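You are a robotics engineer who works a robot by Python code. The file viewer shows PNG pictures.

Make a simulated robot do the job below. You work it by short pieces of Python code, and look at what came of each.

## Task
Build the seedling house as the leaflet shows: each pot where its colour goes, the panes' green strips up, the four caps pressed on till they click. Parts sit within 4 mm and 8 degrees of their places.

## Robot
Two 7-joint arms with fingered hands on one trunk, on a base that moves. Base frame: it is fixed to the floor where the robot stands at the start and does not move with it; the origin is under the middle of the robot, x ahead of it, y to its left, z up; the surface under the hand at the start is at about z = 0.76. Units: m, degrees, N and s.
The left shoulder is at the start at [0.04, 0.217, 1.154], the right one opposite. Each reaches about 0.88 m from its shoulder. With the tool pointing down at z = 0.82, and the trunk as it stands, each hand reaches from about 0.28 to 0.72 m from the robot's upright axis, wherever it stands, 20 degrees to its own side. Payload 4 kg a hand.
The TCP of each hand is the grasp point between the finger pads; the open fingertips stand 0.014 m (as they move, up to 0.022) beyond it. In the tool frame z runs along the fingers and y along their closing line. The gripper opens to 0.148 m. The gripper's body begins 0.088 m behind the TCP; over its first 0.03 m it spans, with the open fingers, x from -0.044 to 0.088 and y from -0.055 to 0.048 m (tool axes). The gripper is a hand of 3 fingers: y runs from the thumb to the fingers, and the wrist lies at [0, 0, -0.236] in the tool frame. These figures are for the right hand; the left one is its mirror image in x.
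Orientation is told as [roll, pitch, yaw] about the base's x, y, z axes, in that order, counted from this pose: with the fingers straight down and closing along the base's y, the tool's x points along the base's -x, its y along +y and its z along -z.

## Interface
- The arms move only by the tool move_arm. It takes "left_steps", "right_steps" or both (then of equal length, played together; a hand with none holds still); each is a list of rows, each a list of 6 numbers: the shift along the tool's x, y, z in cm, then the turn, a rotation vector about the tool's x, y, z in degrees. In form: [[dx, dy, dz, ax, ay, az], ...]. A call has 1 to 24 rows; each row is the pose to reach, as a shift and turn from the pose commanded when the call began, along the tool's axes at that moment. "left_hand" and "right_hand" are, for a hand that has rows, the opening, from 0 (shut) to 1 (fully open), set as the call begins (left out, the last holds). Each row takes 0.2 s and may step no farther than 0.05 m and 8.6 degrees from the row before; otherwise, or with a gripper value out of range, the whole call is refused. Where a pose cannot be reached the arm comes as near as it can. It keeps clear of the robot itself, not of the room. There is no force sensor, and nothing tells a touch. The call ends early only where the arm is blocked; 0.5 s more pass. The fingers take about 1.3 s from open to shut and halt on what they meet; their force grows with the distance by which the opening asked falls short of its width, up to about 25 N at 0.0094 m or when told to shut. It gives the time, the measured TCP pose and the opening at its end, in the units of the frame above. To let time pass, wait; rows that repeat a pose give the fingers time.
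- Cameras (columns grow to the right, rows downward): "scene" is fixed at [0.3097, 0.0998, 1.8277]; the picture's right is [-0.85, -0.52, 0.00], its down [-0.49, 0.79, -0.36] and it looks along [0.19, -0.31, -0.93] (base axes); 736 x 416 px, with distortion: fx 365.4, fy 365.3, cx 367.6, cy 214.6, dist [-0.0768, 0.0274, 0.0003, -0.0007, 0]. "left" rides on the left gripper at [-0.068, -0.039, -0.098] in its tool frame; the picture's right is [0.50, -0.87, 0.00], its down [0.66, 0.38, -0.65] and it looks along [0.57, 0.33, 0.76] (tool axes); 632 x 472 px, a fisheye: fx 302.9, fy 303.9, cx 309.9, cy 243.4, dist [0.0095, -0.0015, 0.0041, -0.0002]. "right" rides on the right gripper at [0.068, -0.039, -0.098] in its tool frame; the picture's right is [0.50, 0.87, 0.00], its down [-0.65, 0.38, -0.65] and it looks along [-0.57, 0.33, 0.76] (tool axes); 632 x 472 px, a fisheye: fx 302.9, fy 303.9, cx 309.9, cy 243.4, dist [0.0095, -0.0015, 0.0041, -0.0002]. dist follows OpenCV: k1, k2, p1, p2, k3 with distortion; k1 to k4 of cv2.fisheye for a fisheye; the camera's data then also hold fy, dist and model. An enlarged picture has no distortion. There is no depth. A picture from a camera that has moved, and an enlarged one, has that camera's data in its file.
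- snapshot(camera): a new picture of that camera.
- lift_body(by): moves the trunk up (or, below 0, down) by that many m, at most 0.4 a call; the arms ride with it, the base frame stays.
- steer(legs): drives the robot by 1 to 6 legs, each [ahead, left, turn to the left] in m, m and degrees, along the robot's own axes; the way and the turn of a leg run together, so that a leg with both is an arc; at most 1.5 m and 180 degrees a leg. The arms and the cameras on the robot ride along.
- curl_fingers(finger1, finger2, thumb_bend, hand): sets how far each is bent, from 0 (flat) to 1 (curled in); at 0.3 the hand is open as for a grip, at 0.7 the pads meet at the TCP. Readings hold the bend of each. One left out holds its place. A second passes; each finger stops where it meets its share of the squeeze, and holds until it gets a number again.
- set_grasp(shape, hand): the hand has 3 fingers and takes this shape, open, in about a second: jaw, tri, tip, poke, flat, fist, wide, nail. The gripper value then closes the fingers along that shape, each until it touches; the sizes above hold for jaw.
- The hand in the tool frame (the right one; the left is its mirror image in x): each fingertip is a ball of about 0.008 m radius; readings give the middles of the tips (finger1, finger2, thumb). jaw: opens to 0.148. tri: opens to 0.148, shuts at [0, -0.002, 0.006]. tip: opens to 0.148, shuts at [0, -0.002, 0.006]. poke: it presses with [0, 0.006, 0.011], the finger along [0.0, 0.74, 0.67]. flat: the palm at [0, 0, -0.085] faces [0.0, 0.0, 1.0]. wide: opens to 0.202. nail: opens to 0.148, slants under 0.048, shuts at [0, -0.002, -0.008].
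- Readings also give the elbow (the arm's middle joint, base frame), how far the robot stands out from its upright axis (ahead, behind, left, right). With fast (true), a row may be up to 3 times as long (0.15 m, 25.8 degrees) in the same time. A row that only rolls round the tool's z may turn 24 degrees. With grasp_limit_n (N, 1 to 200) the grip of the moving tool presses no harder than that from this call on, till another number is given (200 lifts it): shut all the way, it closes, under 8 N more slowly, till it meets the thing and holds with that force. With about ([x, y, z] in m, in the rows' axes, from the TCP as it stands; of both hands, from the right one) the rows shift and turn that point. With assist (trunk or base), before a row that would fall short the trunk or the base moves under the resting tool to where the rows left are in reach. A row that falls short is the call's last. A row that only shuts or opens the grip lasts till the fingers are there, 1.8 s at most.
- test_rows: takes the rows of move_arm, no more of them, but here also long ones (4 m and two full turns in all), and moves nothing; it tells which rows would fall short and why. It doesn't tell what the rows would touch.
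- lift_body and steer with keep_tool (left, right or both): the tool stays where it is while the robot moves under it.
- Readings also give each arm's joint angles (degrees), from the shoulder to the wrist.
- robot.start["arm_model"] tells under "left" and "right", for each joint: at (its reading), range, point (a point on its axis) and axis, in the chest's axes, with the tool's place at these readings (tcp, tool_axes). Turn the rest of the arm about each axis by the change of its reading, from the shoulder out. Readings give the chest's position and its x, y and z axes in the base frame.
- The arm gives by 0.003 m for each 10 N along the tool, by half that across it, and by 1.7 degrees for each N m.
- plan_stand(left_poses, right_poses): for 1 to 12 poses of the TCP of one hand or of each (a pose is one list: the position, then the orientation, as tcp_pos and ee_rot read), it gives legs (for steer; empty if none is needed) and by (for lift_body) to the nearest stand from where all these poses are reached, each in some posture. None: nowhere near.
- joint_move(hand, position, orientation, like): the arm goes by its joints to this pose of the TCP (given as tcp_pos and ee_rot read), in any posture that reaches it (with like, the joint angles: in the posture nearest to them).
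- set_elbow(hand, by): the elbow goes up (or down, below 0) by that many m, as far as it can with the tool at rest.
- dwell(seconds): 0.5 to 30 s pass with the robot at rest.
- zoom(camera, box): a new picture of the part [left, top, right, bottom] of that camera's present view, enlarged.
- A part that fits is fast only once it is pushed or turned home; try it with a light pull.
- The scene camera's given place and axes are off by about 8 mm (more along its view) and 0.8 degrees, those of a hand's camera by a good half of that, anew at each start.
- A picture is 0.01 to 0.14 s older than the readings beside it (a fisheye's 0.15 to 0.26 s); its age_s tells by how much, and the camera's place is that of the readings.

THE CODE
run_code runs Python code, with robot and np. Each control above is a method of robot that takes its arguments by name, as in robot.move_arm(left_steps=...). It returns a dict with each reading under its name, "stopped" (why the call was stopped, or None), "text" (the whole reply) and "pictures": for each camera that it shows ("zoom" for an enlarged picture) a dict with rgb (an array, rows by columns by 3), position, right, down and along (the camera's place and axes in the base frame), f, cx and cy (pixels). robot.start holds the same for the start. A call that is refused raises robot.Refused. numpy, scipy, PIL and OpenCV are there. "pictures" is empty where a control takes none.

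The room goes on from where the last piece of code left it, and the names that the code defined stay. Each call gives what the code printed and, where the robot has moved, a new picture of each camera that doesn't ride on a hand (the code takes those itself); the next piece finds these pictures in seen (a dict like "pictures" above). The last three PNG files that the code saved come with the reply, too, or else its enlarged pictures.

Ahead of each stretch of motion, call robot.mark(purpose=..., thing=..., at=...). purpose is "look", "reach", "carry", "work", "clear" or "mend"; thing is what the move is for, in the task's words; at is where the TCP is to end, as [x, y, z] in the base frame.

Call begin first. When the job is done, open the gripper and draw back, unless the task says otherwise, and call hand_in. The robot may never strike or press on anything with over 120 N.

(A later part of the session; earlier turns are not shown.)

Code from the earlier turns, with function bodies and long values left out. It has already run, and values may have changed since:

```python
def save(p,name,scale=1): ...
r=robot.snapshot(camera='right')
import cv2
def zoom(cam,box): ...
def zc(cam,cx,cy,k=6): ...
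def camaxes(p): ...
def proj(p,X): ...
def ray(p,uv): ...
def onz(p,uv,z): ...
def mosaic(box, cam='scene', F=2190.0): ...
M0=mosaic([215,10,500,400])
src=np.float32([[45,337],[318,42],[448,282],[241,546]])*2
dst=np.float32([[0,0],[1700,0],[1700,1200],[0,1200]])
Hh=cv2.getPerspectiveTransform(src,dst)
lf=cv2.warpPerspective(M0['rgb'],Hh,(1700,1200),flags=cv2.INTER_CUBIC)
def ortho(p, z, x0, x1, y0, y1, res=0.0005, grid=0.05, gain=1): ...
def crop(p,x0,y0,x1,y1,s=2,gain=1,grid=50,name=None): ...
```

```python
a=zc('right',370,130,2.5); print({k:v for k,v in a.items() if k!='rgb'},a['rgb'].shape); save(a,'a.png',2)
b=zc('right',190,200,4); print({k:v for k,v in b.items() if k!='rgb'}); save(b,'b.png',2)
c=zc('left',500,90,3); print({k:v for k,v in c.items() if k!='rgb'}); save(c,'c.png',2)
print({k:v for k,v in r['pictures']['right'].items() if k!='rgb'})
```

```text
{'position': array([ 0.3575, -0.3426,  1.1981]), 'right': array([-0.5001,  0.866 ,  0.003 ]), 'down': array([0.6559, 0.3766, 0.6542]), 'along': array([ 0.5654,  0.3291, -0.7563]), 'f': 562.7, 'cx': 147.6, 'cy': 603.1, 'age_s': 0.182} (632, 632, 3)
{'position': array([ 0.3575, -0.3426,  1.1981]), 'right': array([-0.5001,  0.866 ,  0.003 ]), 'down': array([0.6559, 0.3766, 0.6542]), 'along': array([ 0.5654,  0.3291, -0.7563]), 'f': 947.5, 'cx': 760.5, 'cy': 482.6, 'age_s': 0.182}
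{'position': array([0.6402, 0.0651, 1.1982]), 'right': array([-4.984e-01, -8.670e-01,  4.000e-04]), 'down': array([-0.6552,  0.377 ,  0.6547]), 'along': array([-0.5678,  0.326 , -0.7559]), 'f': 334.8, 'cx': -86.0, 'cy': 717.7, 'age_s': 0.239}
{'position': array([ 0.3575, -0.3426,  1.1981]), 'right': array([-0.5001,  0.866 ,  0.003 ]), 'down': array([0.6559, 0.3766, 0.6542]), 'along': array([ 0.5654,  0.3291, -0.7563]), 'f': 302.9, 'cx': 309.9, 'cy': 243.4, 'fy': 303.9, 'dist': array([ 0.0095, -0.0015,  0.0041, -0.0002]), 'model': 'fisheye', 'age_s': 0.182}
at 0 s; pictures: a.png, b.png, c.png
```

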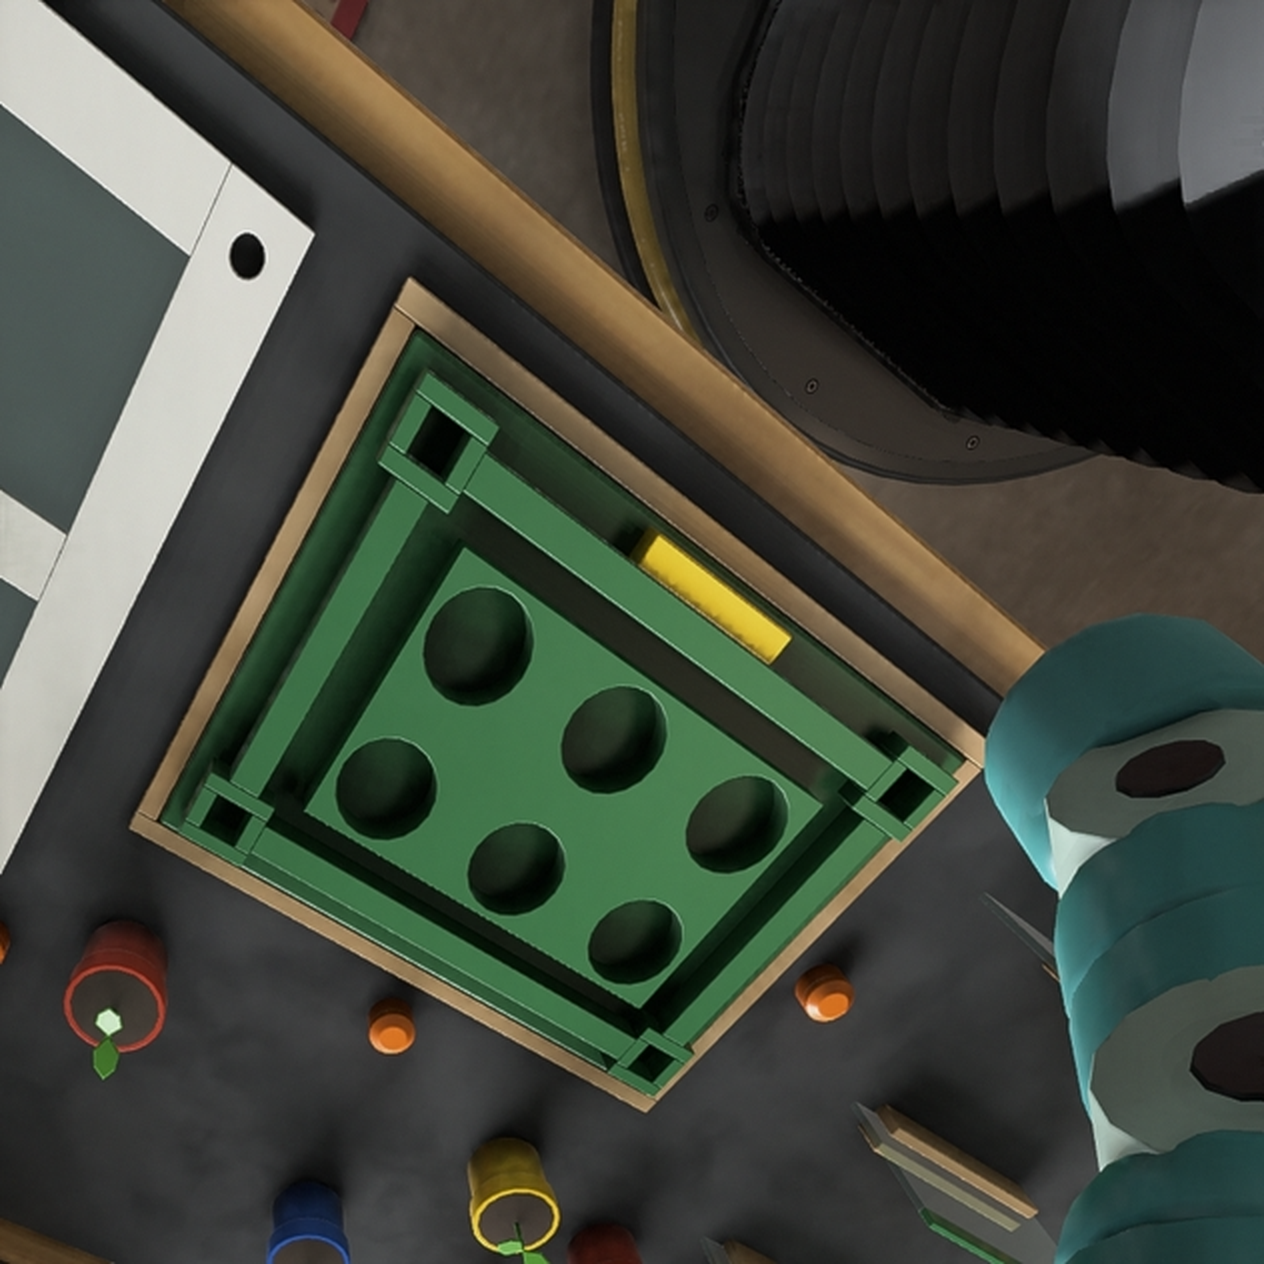

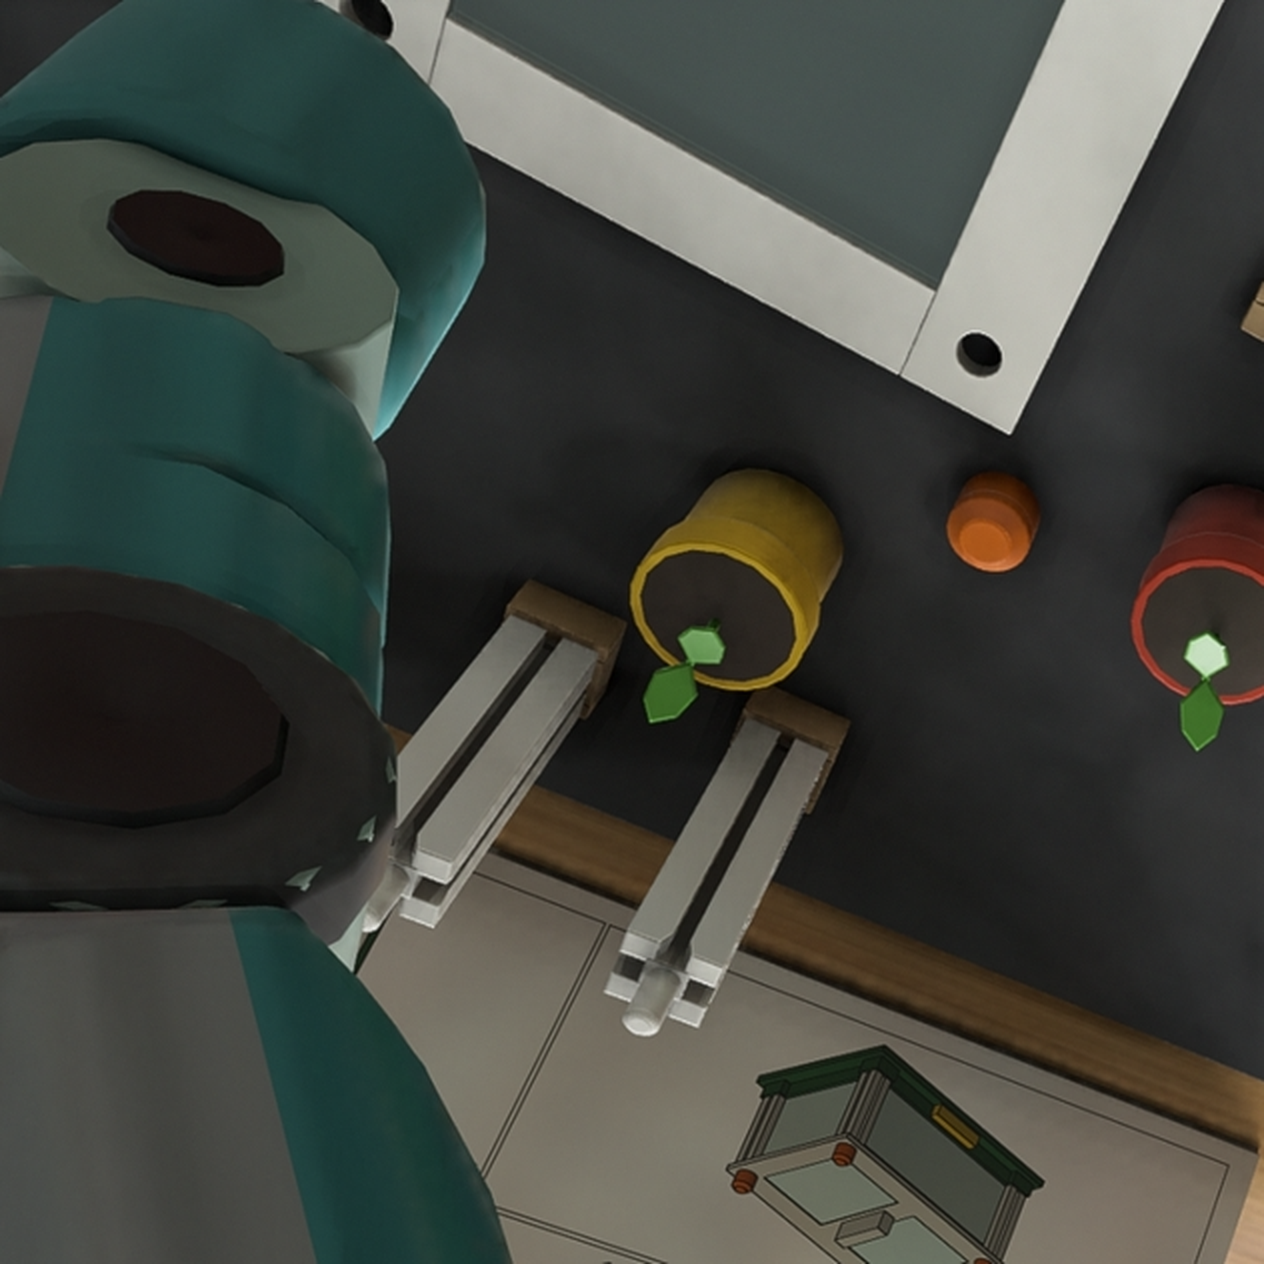

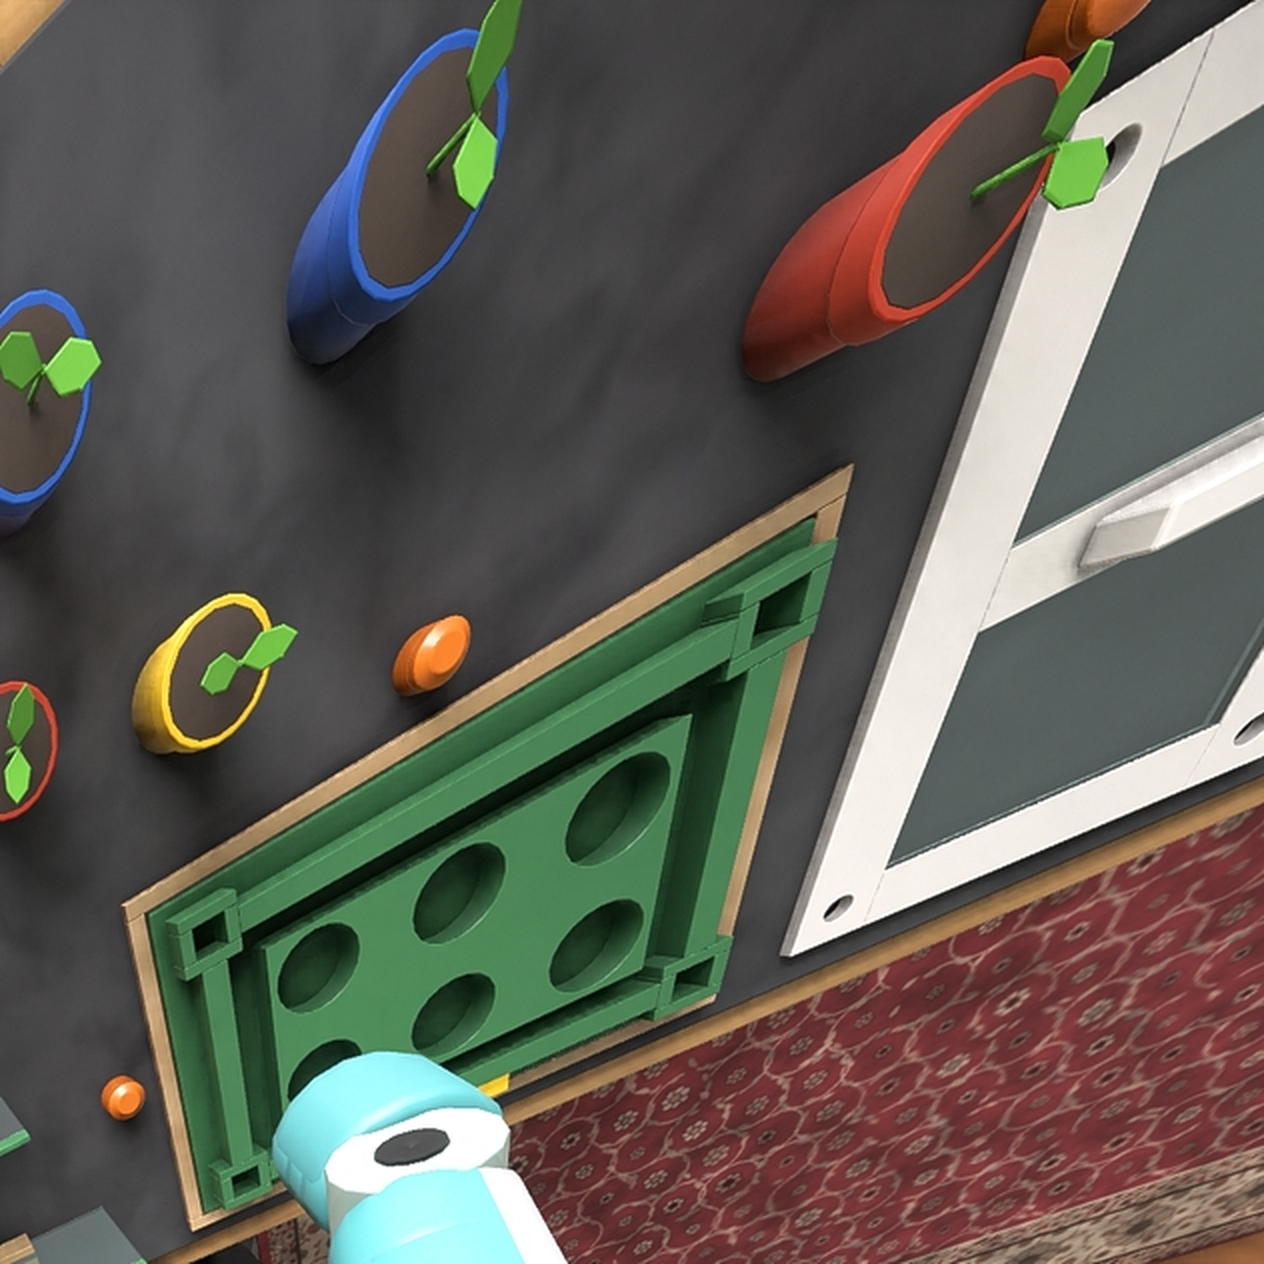

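```python
import time, pickle
from scipy.spatial.transform import Rotation as Rot
from scipy.optimize import least_squares
from scipy import ndimage as ndi
def fishmos(cam,box=(0,0,632,472),step=90,size=106,S=5):
    base=robot.snapshot(camera=cam)['pictures'][cam]
    F=302.9*S
    x0,y0,x1,y1=box
    out=dict(position=base['position'],right=base['right'],down=base['down'],along=base['along'],f=F,fy=303.9*S,cx=(base['cx']-x0+0.5)*S-0.5,cy=(base['cy']-y0+0.5)*S-0.5,dist=base['dist'],model='fisheye',cam=cam)
    W,H=int((x1-x0)*S),int((y1-y0)*S)
    acc=np.zeros((H,W,3),np.float32);ws=np.zeros((H,W),np.float32)
    nx=max(1,int(np.ceil((x1-x0-size)/step))+1);ny=max(1,int(np.ceil((y1-y0-size)/step))+1)
    for y in np.linspace(y0,y1-size,ny):
        for x in np.linspace(x0,x1-size,nx):
            x=int(x);y=int(y)
            if np.hypot(x+size/2-310,y+size/2-243)>300: continue
            try: t=zoom(cam,[x,y,x+size,y+size])
            except Exception as e: print(e); continue
            c0,c1,r0,r1=max(0,(x-x0-15)*S),min(W,(x-x0+size+15)*S),max(0,(y-y0-15)*S),min(H,(y-y0+size+15)*S)
            g=8
            U,V=np.meshgrid(np.arange(c0,c1+g,g),np.arange(r0,r1+g,g))
            d=ray(out,np.c_[U.ravel(),V.ravel()]); c=d@camaxes(out).T; zz=np.maximum(c[:,2],1e-3)
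            mu=(t['f']*c[:,0]/zz+t['cx']).reshape(U.shape).astype(np.float32);mv=(t['f']*c[:,1]/zz+t['cy']).reshape(U.shape).astype(np.float32)
            gx,gy=np.meshgrid(np.arange(c1-c0,dtype=np.float32)/g,np.arange(r1-r0,dtype=np.float32)/g)
            mu=ndi.map_coordinates(mu,[gy,gx],order=1);mv=ndi.map_coordinates(mv,[gy,gx],order=1)
            h,w=t['rgb'].shape[:2]
            wt=np.clip(np.minimum(np.minimum(mu,w-1-mu),np.minimum(mv,h-1-mv))-2,0,None)**3
            acc[r0:r1,c0:c1]+=cv2.remap(t['rgb'],mu,mv,cv2.INTER_CUBIC)*wt[...,None];ws[r0:r1,c0:c1]+=wt
    lo=cv2.resize(base['rgb'][y0:y1,x0:x1],(W,H),interpolation=cv2.INTER_CUBIC)
    im=np.where(ws[...,None]>0,acc/np.maximum(ws,1e-6)[...,None],lo)
    out['rgb']=np.clip(im,0,255).astype(np.uint8)
    return out
t=time.time(); R0=fishmos('right'); print(time.time()-t); L0=fishmos('left')
save(R0,'a.png',0.5); save(L0,'b.png',0.5)
```

```text
39.08724403381348
at 0 s; pictures: a.png, b.png
```

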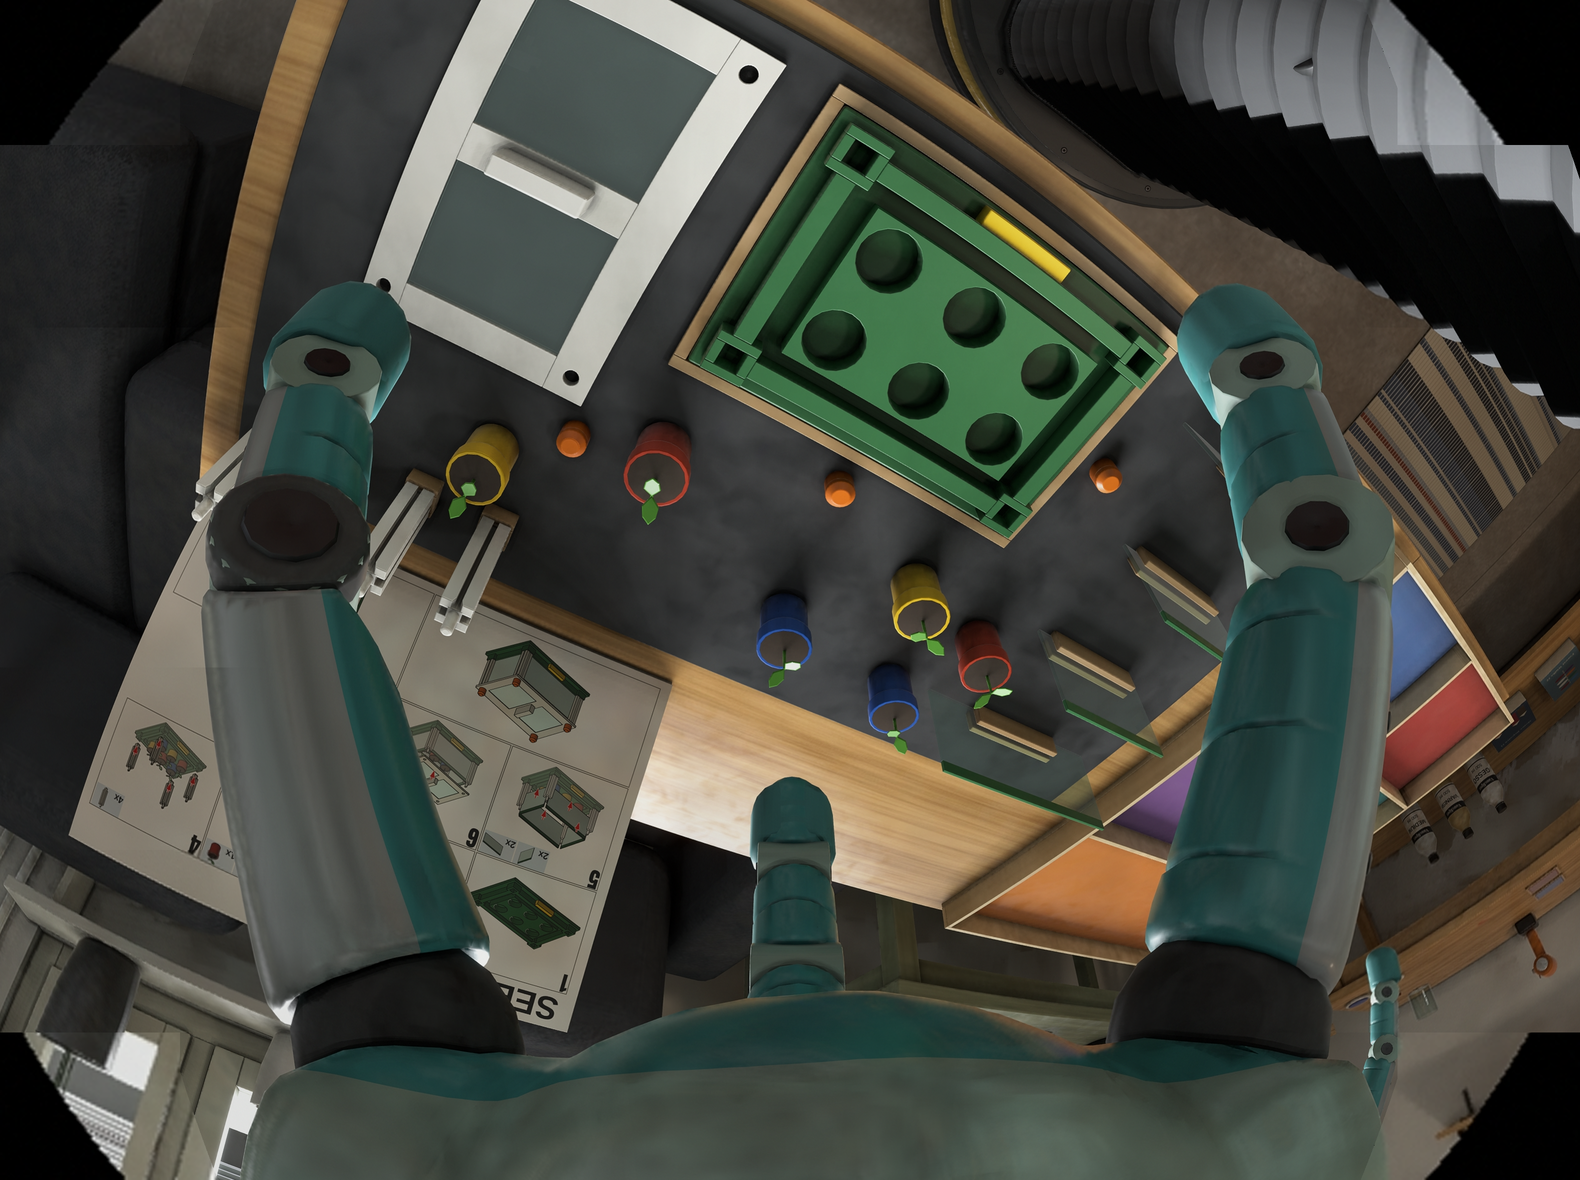

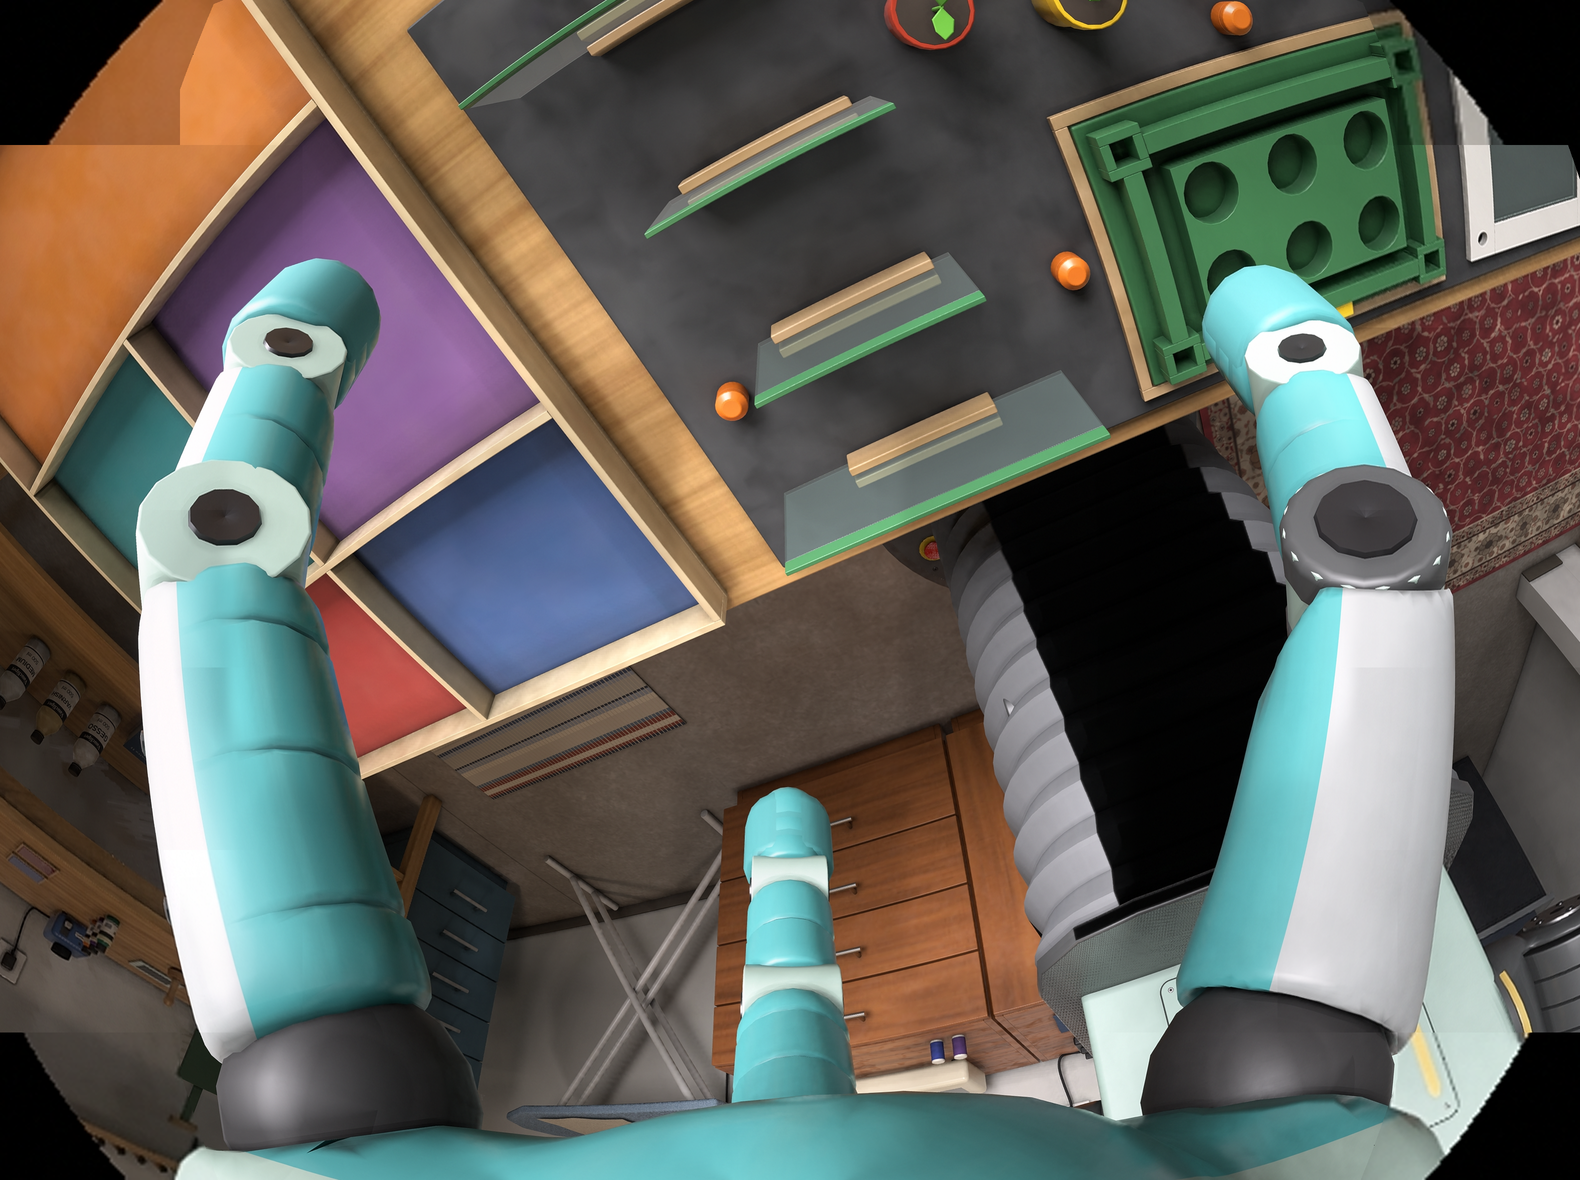

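```python
def ca(u,v): return (700+(u+.5)/2-.5,1120+(v+.5)/2-.5)
def cc(u,v): return (340+(u+.5)/2-.5,1580+(v+.5)/2-.5)
def hf(u,v): return (2*u+.5,2*v+.5)
M0['cam']='scene'
views={'M0':M0,'R0':R0,'L0':L0}
obs={'M0':dict(fBR=ca(611,31),fFR=ca(1244,396),fFL=ca(702,1283),fBL=ca(40,860),tBR=ca(660,245),tFR=ca(993,440),tFL=ca(653,981),tBL=ca(309,769),cA=ca(256,384),cB=ca(285,1114),cC=cc(418,970),rFL=ca(1255,225),rBL=hf(497,516),cD=hf(458,507),p1R=cc(1162,389),p1L=cc(649,1204),p2R=cc(696,287),p2L=cc(368,775),p3R=cc(335,48)),
'R0':dict(fFR=hf(839,84),fBL=hf(1004,547),fBR=hf(668,363),tFR=hf(877,207),tBR=hf(782,351),tBL=hf(1000,479),tFL=hf(1097,359),cA=hf(839,493),cB=hf(1108,481),cD=hf(570,444),rFL=hf(748,74),rBL=hf(570,378),p3R=hf(1065,709),p2R=hf(1164,621)),
'L0':dict(fBL=hf(1048,117),fFL=hf(1145,400),tBL=hf(1168,167),tBR=hf(1385,98),cA=hf(1237,15),cB=hf(1074,272),cC=hf(731,404),rFL=hf(1482,238),p1R=hf(1108,432),p1L=hf(786,571),p2R=hf(984,297),p2L=hf(756,405),p3R=hf(894,105),p3L=hf(646,235))}
def orthon(R):
    u,s,vt=np.linalg.svd(R); return u@vt
def corr(p,*ds):
    # apply corrections given in the camera's own axes: [tx,ty,tz (mm), rx,ry,rz (deg)]
    q=dict(p); R=orthon(camaxes(p)); o=np.array(p['position'],float)
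    for d in ds:
        o=o+R.T@(np.array(d[:3])/1000); R=Rot.from_rotvec(np.radians(d[3:6])).as_matrix().T@R
    q['position']=o;q['right'],q['down'],q['along']=R; return q
def tri(ps,uvs):
    A=np.zeros((3,3));b=np.zeros(3)
    for p,uv in zip(ps,uvs):
        d=ray(p,uv)[0];Q=np.eye(3)-np.outer(d,d);A+=Q;b+=Q@np.array(p['position'])
    return np.linalg.solve(A,b)
names=[n for n in obs['M0'] if sum(n in obs[v] for v in obs)>=2]
X0=np.array([tri([views[v] for v in obs if n in obs[v]],[obs[v][n] for v in obs if n in obs[v]]) for n in names])
cams=['scene','right','left']; sig={'scene':[5,5,10,.5,.5,.5],'right':[3,3,4,.3,.3,.3],'left':[3,3,4,.3,.3,.3]}
groups=[['fBR','fFR','fFL','fBL'],['tBR','tFR','tFL','tBL'],['cA','cB','cC','cD'],['rFL','rBL'],['p1R','p1L','p2R','p2L','p3R']]
def f(x):
    r=[];X=dict(zip(names,x[18:].reshape(-1,3)))
    for v in obs:
        i=cams.index(views[v]['cam']);q=corr(views[v],x[6*i:6*i+6])
        for n in obs[v]:
            if n in X: r+=list((proj(q,X[n])[0]-obs[v][n])/1.5)
    for i,c in enumerate(cams): r+=list(x[6*i:6*i+6]/sig[c])
    for g in groups:
        z=np.array([X[n][2] for n in g]); r+=list((z-z.mean())/0.0003)
    return np.array(r)
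s=least_squares(f,np.r_[np.zeros(18),X0.ravel()],x_scale='jac',loss='soft_l1')
np.set_printoptions(precision=4,suppress=True,linewidth=160)
print(s.x[:18].reshape(3,6)); print(np.sqrt(np.mean(s.fun**2)),np.abs(s.fun).max())
CAL={c:s.x[6*i:6*i+6].copy() for i,c in enumerate(cams)}
for n,x,x0 in zip(names,s.x[18:].reshape(-1,3),X0): print(n,x,x0)
```

```text
[[-3.868   1.2311 -3.1981 -0.5385 -0.1178 -0.0345]
 [-2.1675  0.9223 -0.1562 -0.0951 -0.3208 -0.0566]
 [ 0.8876  1.0193  5.4325 -0.1615 -0.0939 -0.0471]]
0.5905203509251925 3.222811032671719
fBR [ 0.5425 -0.3141  0.7743] [ 0.5326 -0.3146  0.8017]
fFR [ 0.3523 -0.3112  0.7743] [ 0.3506 -0.311   0.8099]
fFL [ 0.3552 -0.0469  0.7744] [ 0.3563 -0.0559  0.7718]
fBL [ 0.547  -0.0494  0.7743] [ 0.5463 -0.0548  0.7792]
tBR [ 0.4968 -0.2623  0.7919] [ 0.4965 -0.2664  0.7978]
tFR [ 0.3988 -0.2612  0.7917] [ 0.3951 -0.2643  0.821 ]
tFL [ 0.3994 -0.1005  0.7917] [ 0.3971 -0.1087  0.8101]
tBL [ 0.4996 -0.0998  0.7917] [ 0.4991 -0.1051  0.7966]
cA [ 0.5666 -0.1788  0.7825] [ 0.566  -0.1837  0.7871]
cB [ 0.4606 -0.0273  0.7827] [ 0.4603 -0.0332  0.7882]
cC [0.4787 0.1884 0.7827] [0.4819 0.1799 0.7864]
rFL [ 0.3713 -0.3542  0.7742] [ 0.3719 -0.3574  0.781 ]
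rBL [ 0.5794 -0.364   0.7742] [ 0.5686 -0.3624  0.7994]
cD [ 0.6179 -0.3467  0.7826] [ 0.607  -0.3466  0.8048]
p1R [ 0.3987 -0.0005  0.8541] [ 0.3989 -0.009   0.8502]
p1L [0.401  0.1952 0.8542] [0.4038 0.1873 0.8561]
p2R [0.4978 0.0344 0.8542] [0.4971 0.0285 0.8579]
p2L [0.4992 0.1567 0.8542] [0.5019 0.1489 0.8565]
p3R [0.5966 0.0326 0.8543] [0.5957 0.0271 0.8584]
at 0 s; pictures: none, as the robot has not moved
```

```python
def C(p): return corr(p,CAL[p['cam']])
for i,v in enumerate([M0,R0,L0]):
    save(ortho(C(v),0.794,0.34,0.56,-0.33,-0.03,res=0.0002,grid=0.02,gain=1.4),'abc'[i]+'.png')
```

```text
at 0 s; pictures: a.png, b.png, c.png
```

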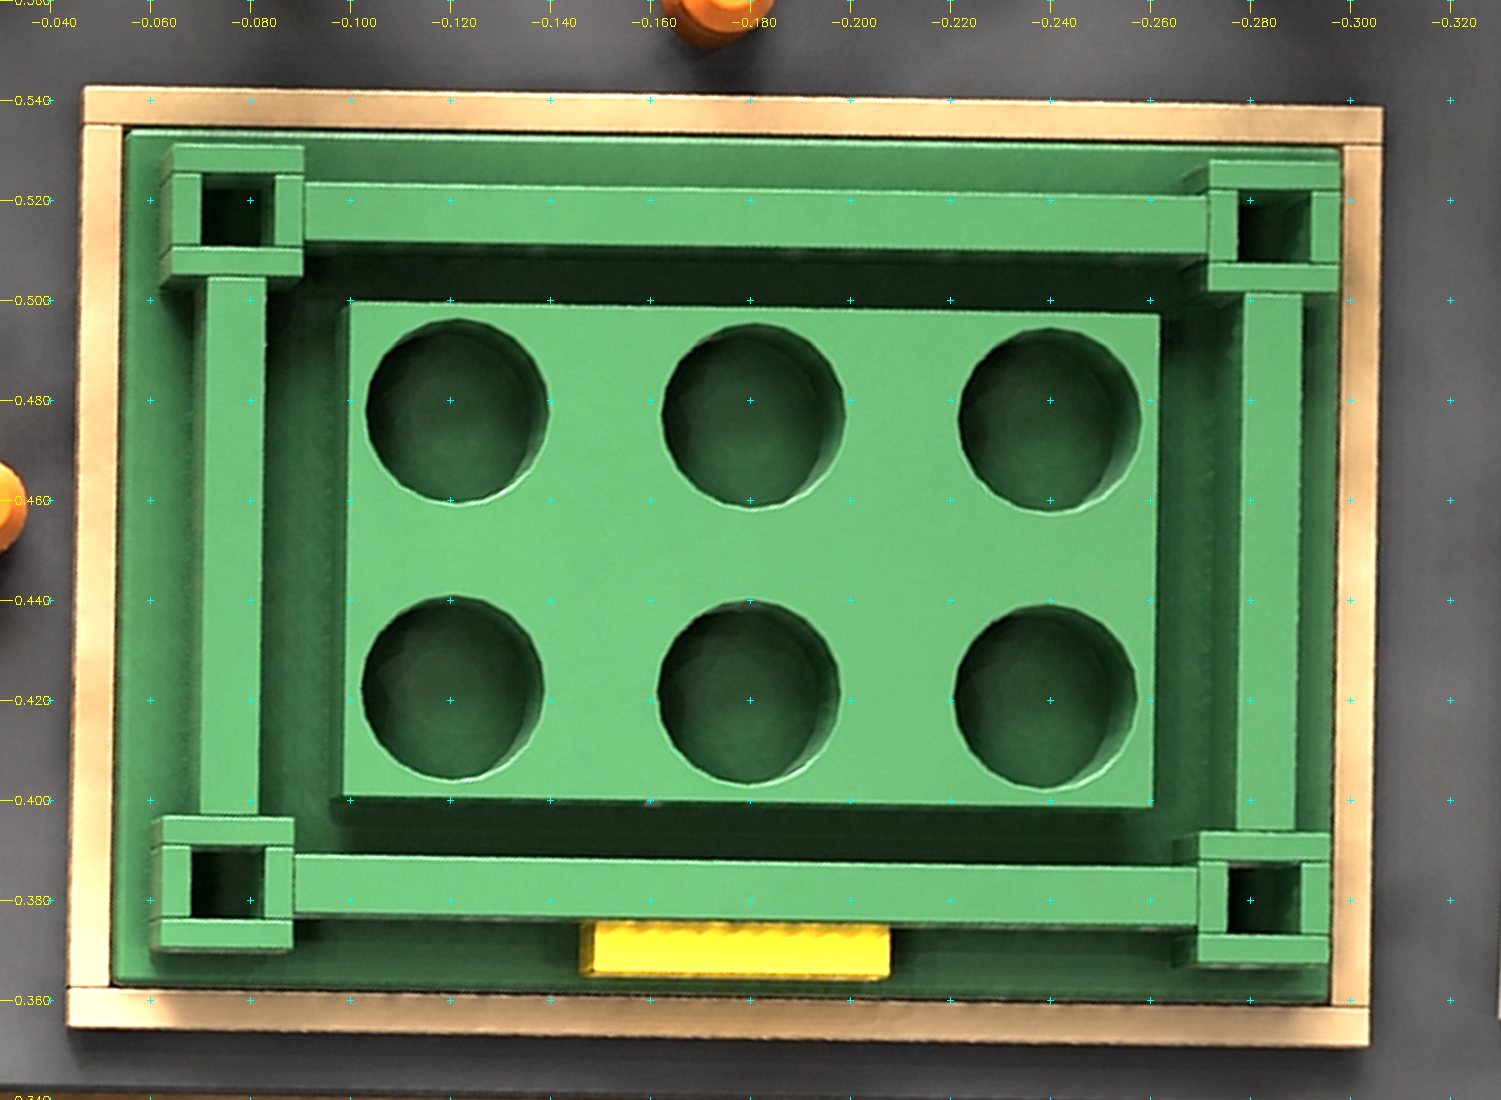

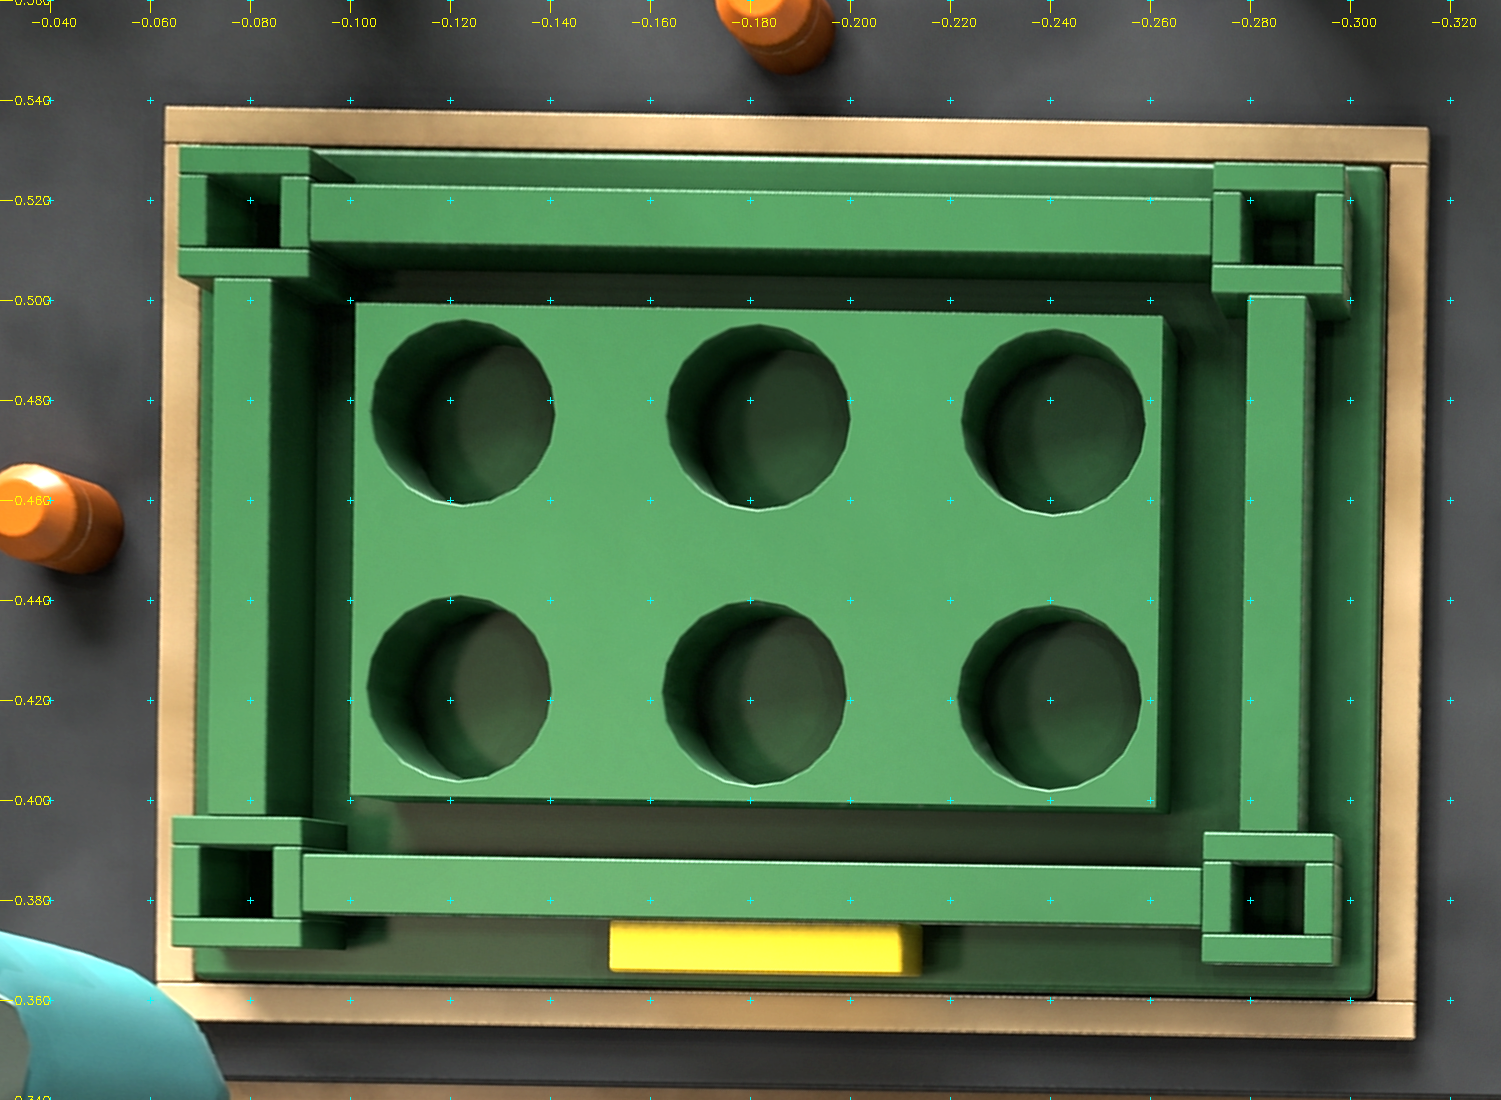

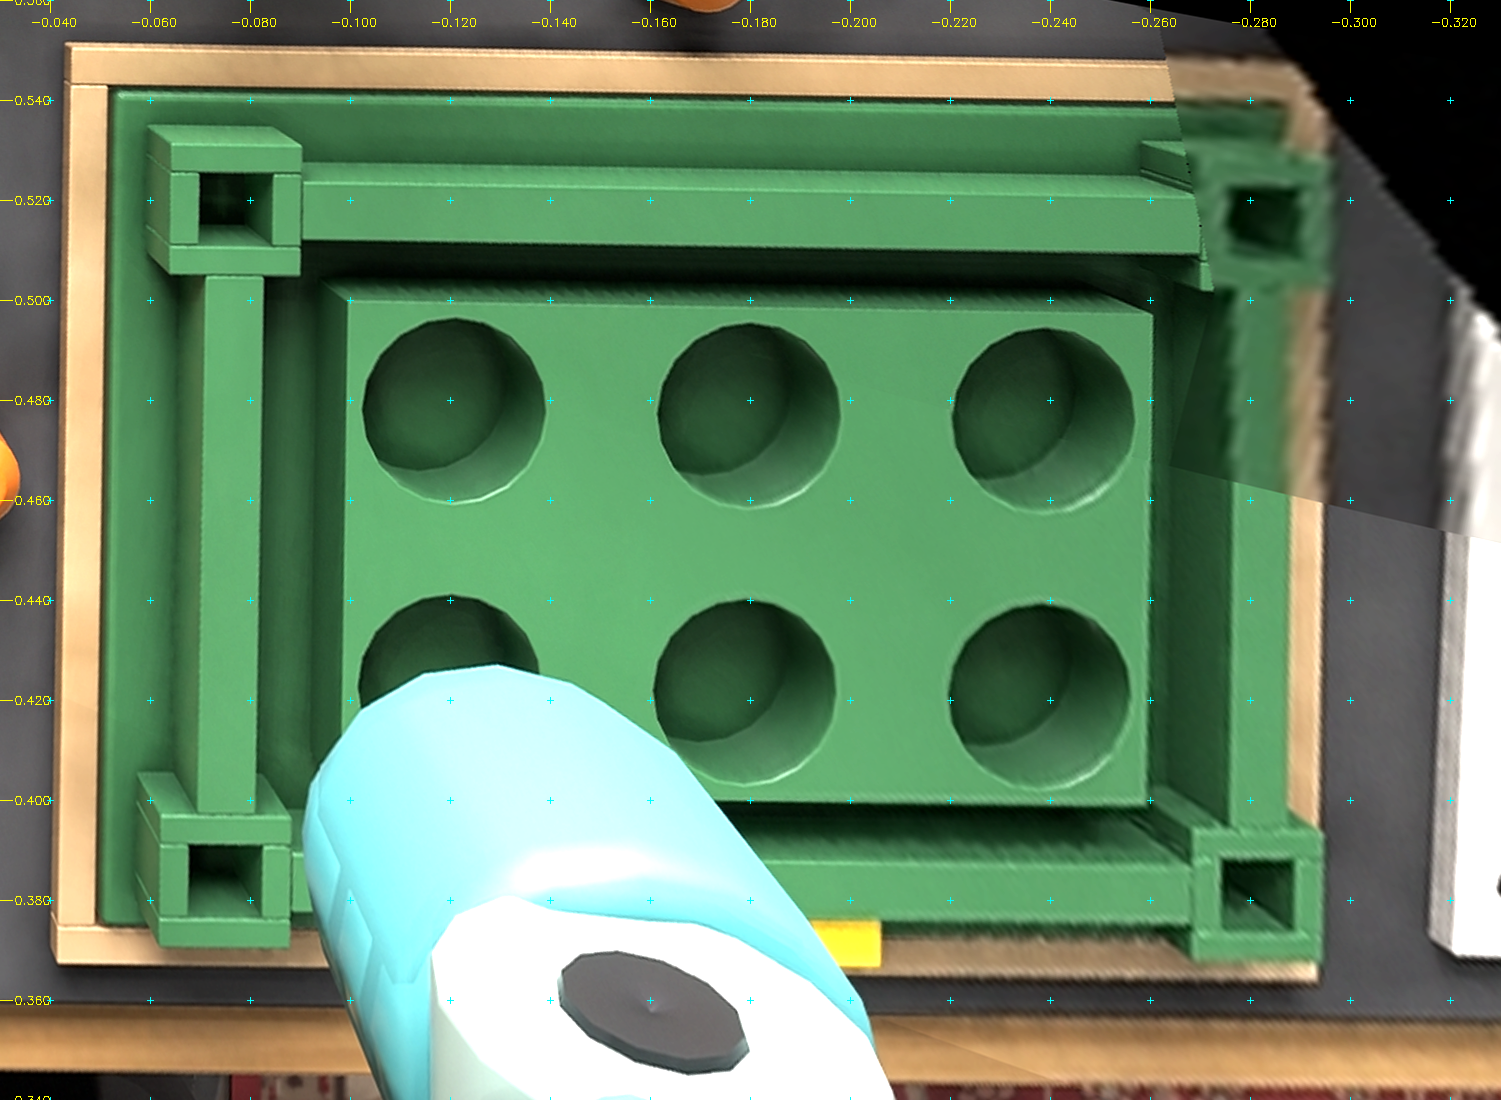

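```python
m,rr,ll=C(M0),C(R0),C(L0)
def plane(p,a,b):
    n=np.cross(ray(p,a)[0],ray(p,b)[0]); return n/np.linalg.norm(n),np.array(p['position'])
n1,o1=plane(m,hf(553,1085),hf(622,1100))
for uv in [hf(985,505),hf(1050,690),hf(1120,900),hf(1075,938)]:
    d=ray(ll,uv)[0];o=np.array(ll['position']); print('col',o+d*((o1-o)@n1)/(d@n1))
for z in (0.75,0.8,0.85,0.9): print(z,onz(m,[hf(735,870),hf(628,1070),hf(610,1140)],z))
print('table edge',onz(m,[hf(622,790),hf(400,1160),hf(818,452)],0.76))
# pots: rim centres
pot={'blueA':(hf(306,609),hf(784,647)),'blueB':(hf(224,692),hf(893,712)),'yelB':(hf(326,703),hf(921,618)),'redB':(hf(264,758),hf(985,670)),'redA':(hf(446,545),hf(657,477)),'yelA':(hf(455,447),hf(476,476))}
for k,(a,b) in pot.items():
    X=tri([m,rr],[a,b]); print(k,X,proj(m,X)-a,proj(rr,X)-b)
def cb(u,v): return (740+(u+.5)/3-.5,520+(v+.5)/3-.5)
X=tri([m,rr],[cb(143,825),hf(447,629)]); print('pin1',X,proj(rr,X)-hf(447,629))
print(onz(m,[cb(143,825),cb(336,574),cb(527,331),cb(710,95)],X[2]))
print('post top', tri([m,rr],[cb(162,932),hf(472,602)]))
print('p4', onz(rr,[hf(942,765),hf(1102,828)],0.8542), onz(ll,[hf(459,105)],0.8542))
```

```text
col [0.209  0.0857 0.6098]
col [0.2227 0.0868 0.856 ]
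col [0.2201 0.0832 1.0185]
col [0.2842 0.1061 1.0573]
0.75 [[ 0.1872 -0.1656  0.75  ]
 [ 0.1886  0.0481  0.75  ]
 [ 0.1742  0.1078  0.75  ]]
0.8 [[ 0.193  -0.1532  0.8   ]
 [ 0.1943  0.0507  0.8   ]
 [ 0.1805  0.1077  0.8   ]]
0.85 [[ 0.1987 -0.1407  0.85  ]
 [ 0.2     0.0533  0.85  ]
 [ 0.1869  0.1075  0.85  ]]
0.9 [[ 0.2045 -0.1282  0.9   ]
 [ 0.2057  0.0558  0.9   ]
 [ 0.1933  0.1073  0.9   ]]
table edge [[ 0.3194 -0.1748  0.76  ]
 [ 0.3259  0.2192  0.76  ]
 [ 0.3184 -0.6244  0.76  ]]
blueA [ 0.6774 -0.1562  0.8139] [[0.5548 1.1951]] [[-1.5061  1.1059]]
blueB [ 0.6984 -0.0439  0.8093] [[-0.4279 -0.7828]] [[ 0.8804 -0.6813]]
yelB [ 0.6066 -0.0864  0.8119] [[-0.9342 -1.3816]] [[ 1.7828 -1.5192]]
redB [ 0.626  -0.0101  0.8096] [[-0.1016 -0.1432]] [[ 0.1688 -0.1453]]
redA [ 0.5968 -0.2909  0.8106] [[0.2365 0.5341]] [[-0.8084  0.5866]]
yelA [ 0.6501 -0.3935  0.8104] [[0.0548 0.3802]] [[-0.573   0.2845]]
pin1 [ 0.7082 -0.3728  0.8851] [[-2.3203  0.9639]]
[[ 0.7087 -0.3736  0.8851]
 [ 0.708  -0.4325  0.8851]
 [ 0.7066 -0.4917  0.8851]
 [ 0.7055 -0.5508  0.8851]]
post top [ 0.7017 -0.366   0.8639]
p4 [[ 0.6912 -0.0086  0.8542]
 [ 0.6984  0.192   0.8542]] [[0.699  0.1896 0.8542]]
at 0 s; pictures: none, as the robot has not moved
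```

```python
LP=[[0.695,0.097,0.845,0,0,90],[0.695,0.097,0.99,0,0,90],[0.70,-0.044,0.80,0,0,90],[0.383,-0.18,0.87,0,0,90],[0.40,0.097,0.845,0,0,90],[0.479,0.188,0.775,0,0,90],[0.45,-0.285,0.98,0,0,0],[0.383,-0.076,0.9,0,0,0]]
RP=[[0.709,-0.374,0.85,0,0,90],[0.7055,-0.551,0.85,0,0,90],[0.709,-0.374,0.95,0,0,90],[0.518,-0.078,0.87,0,0,90],[0.383,-0.076,0.87,0,0,90],[0.38,-0.284,0.87,0,0,90],[0.475,-0.43,0.79,0,0,0],[0.45,-0.18,0.92,0,0,90]]
print(robot.plan_stand(left_poses=LP,right_poses=RP)['text'])
print(robot.plan_stand(right_poses=RP)['text'])
print(robot.plan_stand(left_poses=LP)['text'])
S=robot.snapshot(camera='scene')['pictures']['scene']
save(zoom('scene',[380,100,736,416]),'a.png',2)
```

```text
legs: [[0.075, -0.225, 0.0]]
by: 0.0
legs: [[0.075, -0.225, 0.0], [0.0, 0.0, 15.0]]
by: 0.1
legs: [[0.075, -0.075, 0.0], [0.0, 0.0, -15.0]]
by: 0.1
at 0 s; pictures: scene, a.png
```

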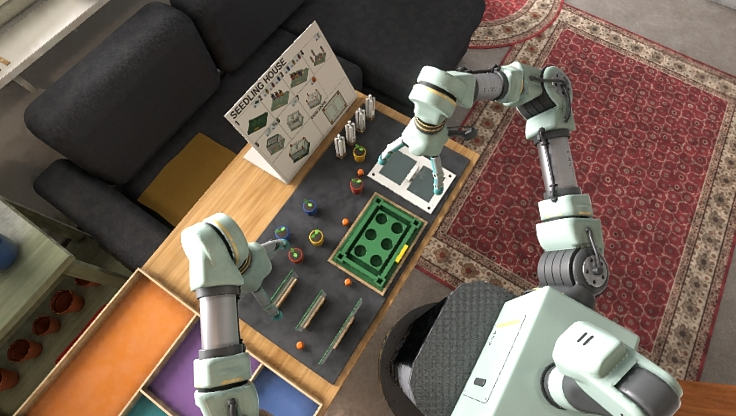

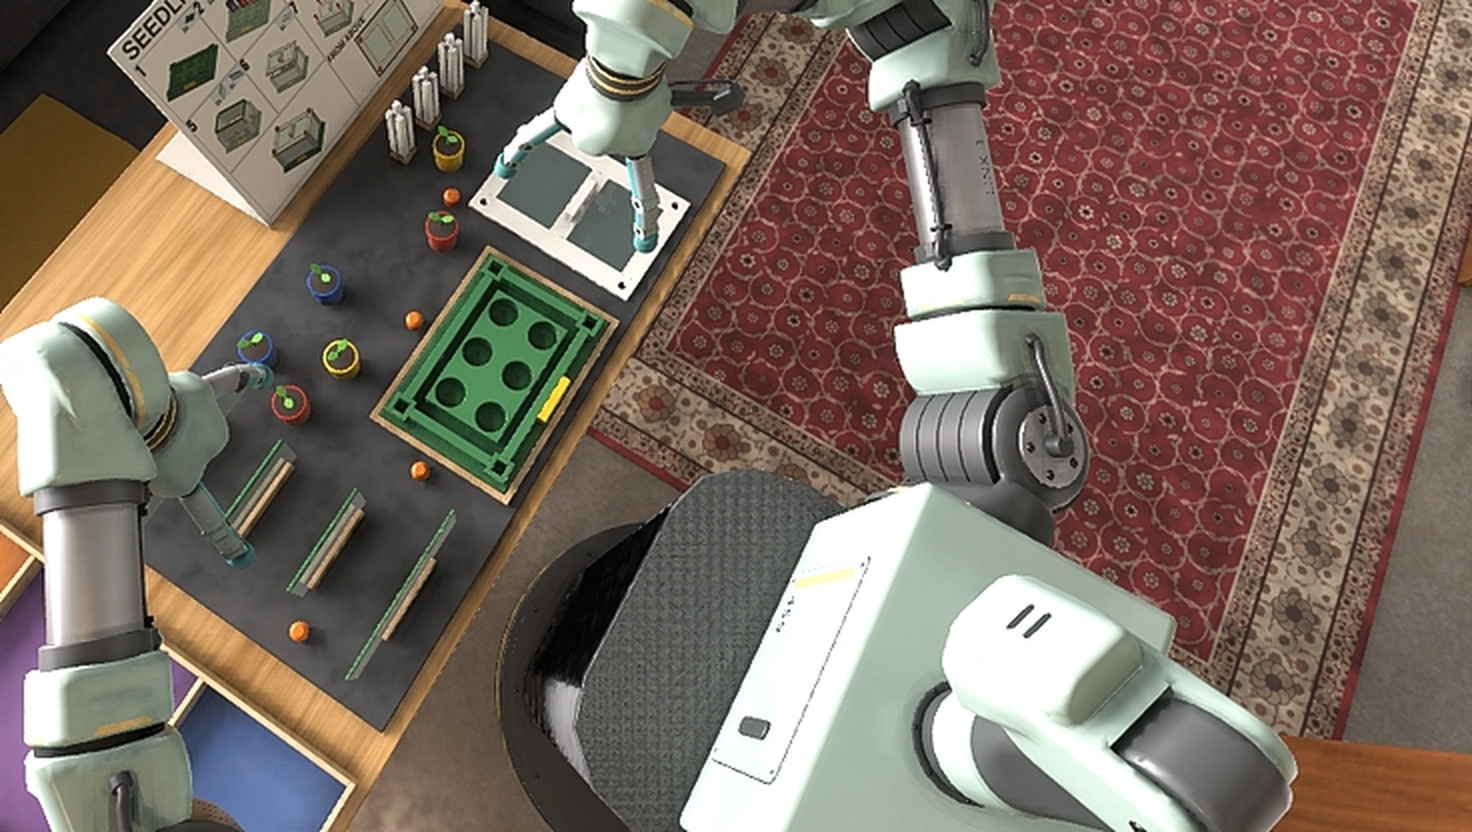

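```python
robot.mark(purpose='reach',thing='pots and posts of the seedling house',at=[0.49,-0.544,1.10])
res=robot.steer(legs=[[0.064,-0.24,0.0]])
print(res['text'])
```

```text
time_s: 2.7
left_tcp_pos: [0.6327, -0.1349, 1.1038]
left_ee_rot: [-0.2, 0.1, 0.3]
left_width: 0.1476
left_shape: jaw
left_bend: [0.3, 0.3, 0.3]
left_fingertips: [[-0.0711, 0.0405, 0.0064], [0.0714, 0.0406, 0.0062], [0.0, -0.0815, 0.0061]]
left_joint angles: [115.0, 15.3, -100.9, 67.0, -107.0, 118.7, -79.6]
left_elbow: [0.4304, 0.041, 1.3044]
right_tcp_pos: [0.4869, -0.541, 1.1043]
right_ee_rot: [-0.1, 0.1, 0.2]
right_width: 0.1478
right_shape: jaw
right_bend: [0.3, 0.3, 0.3]
right_fingertips: [[0.0718, 0.0408, 0.006], [-0.071, 0.0413, 0.0061], [0.0004, -0.0818, 0.006]]
right_joint angles: [110.1, 58.0, -82.3, 108.1, -125.1, 140.3, 90.1]
right_elbow: [0.3089, -0.753, 1.2366]
trunk travel left (down, up): [-0.325, 0.181]
robot x, y, heading: [0.0645, -0.2444, 0.4]
stands out: [0.665, 0.276, 0.377, 0.564]
chest position: [0.0684, -0.2274, 1.155]
chest axes: [[1.0, 0.0033, -0.0046], [-0.0033, 0.9999, -0.0139], [0.0045, 0.014, 0.9999]]
at 3 s; pictures: scene
```

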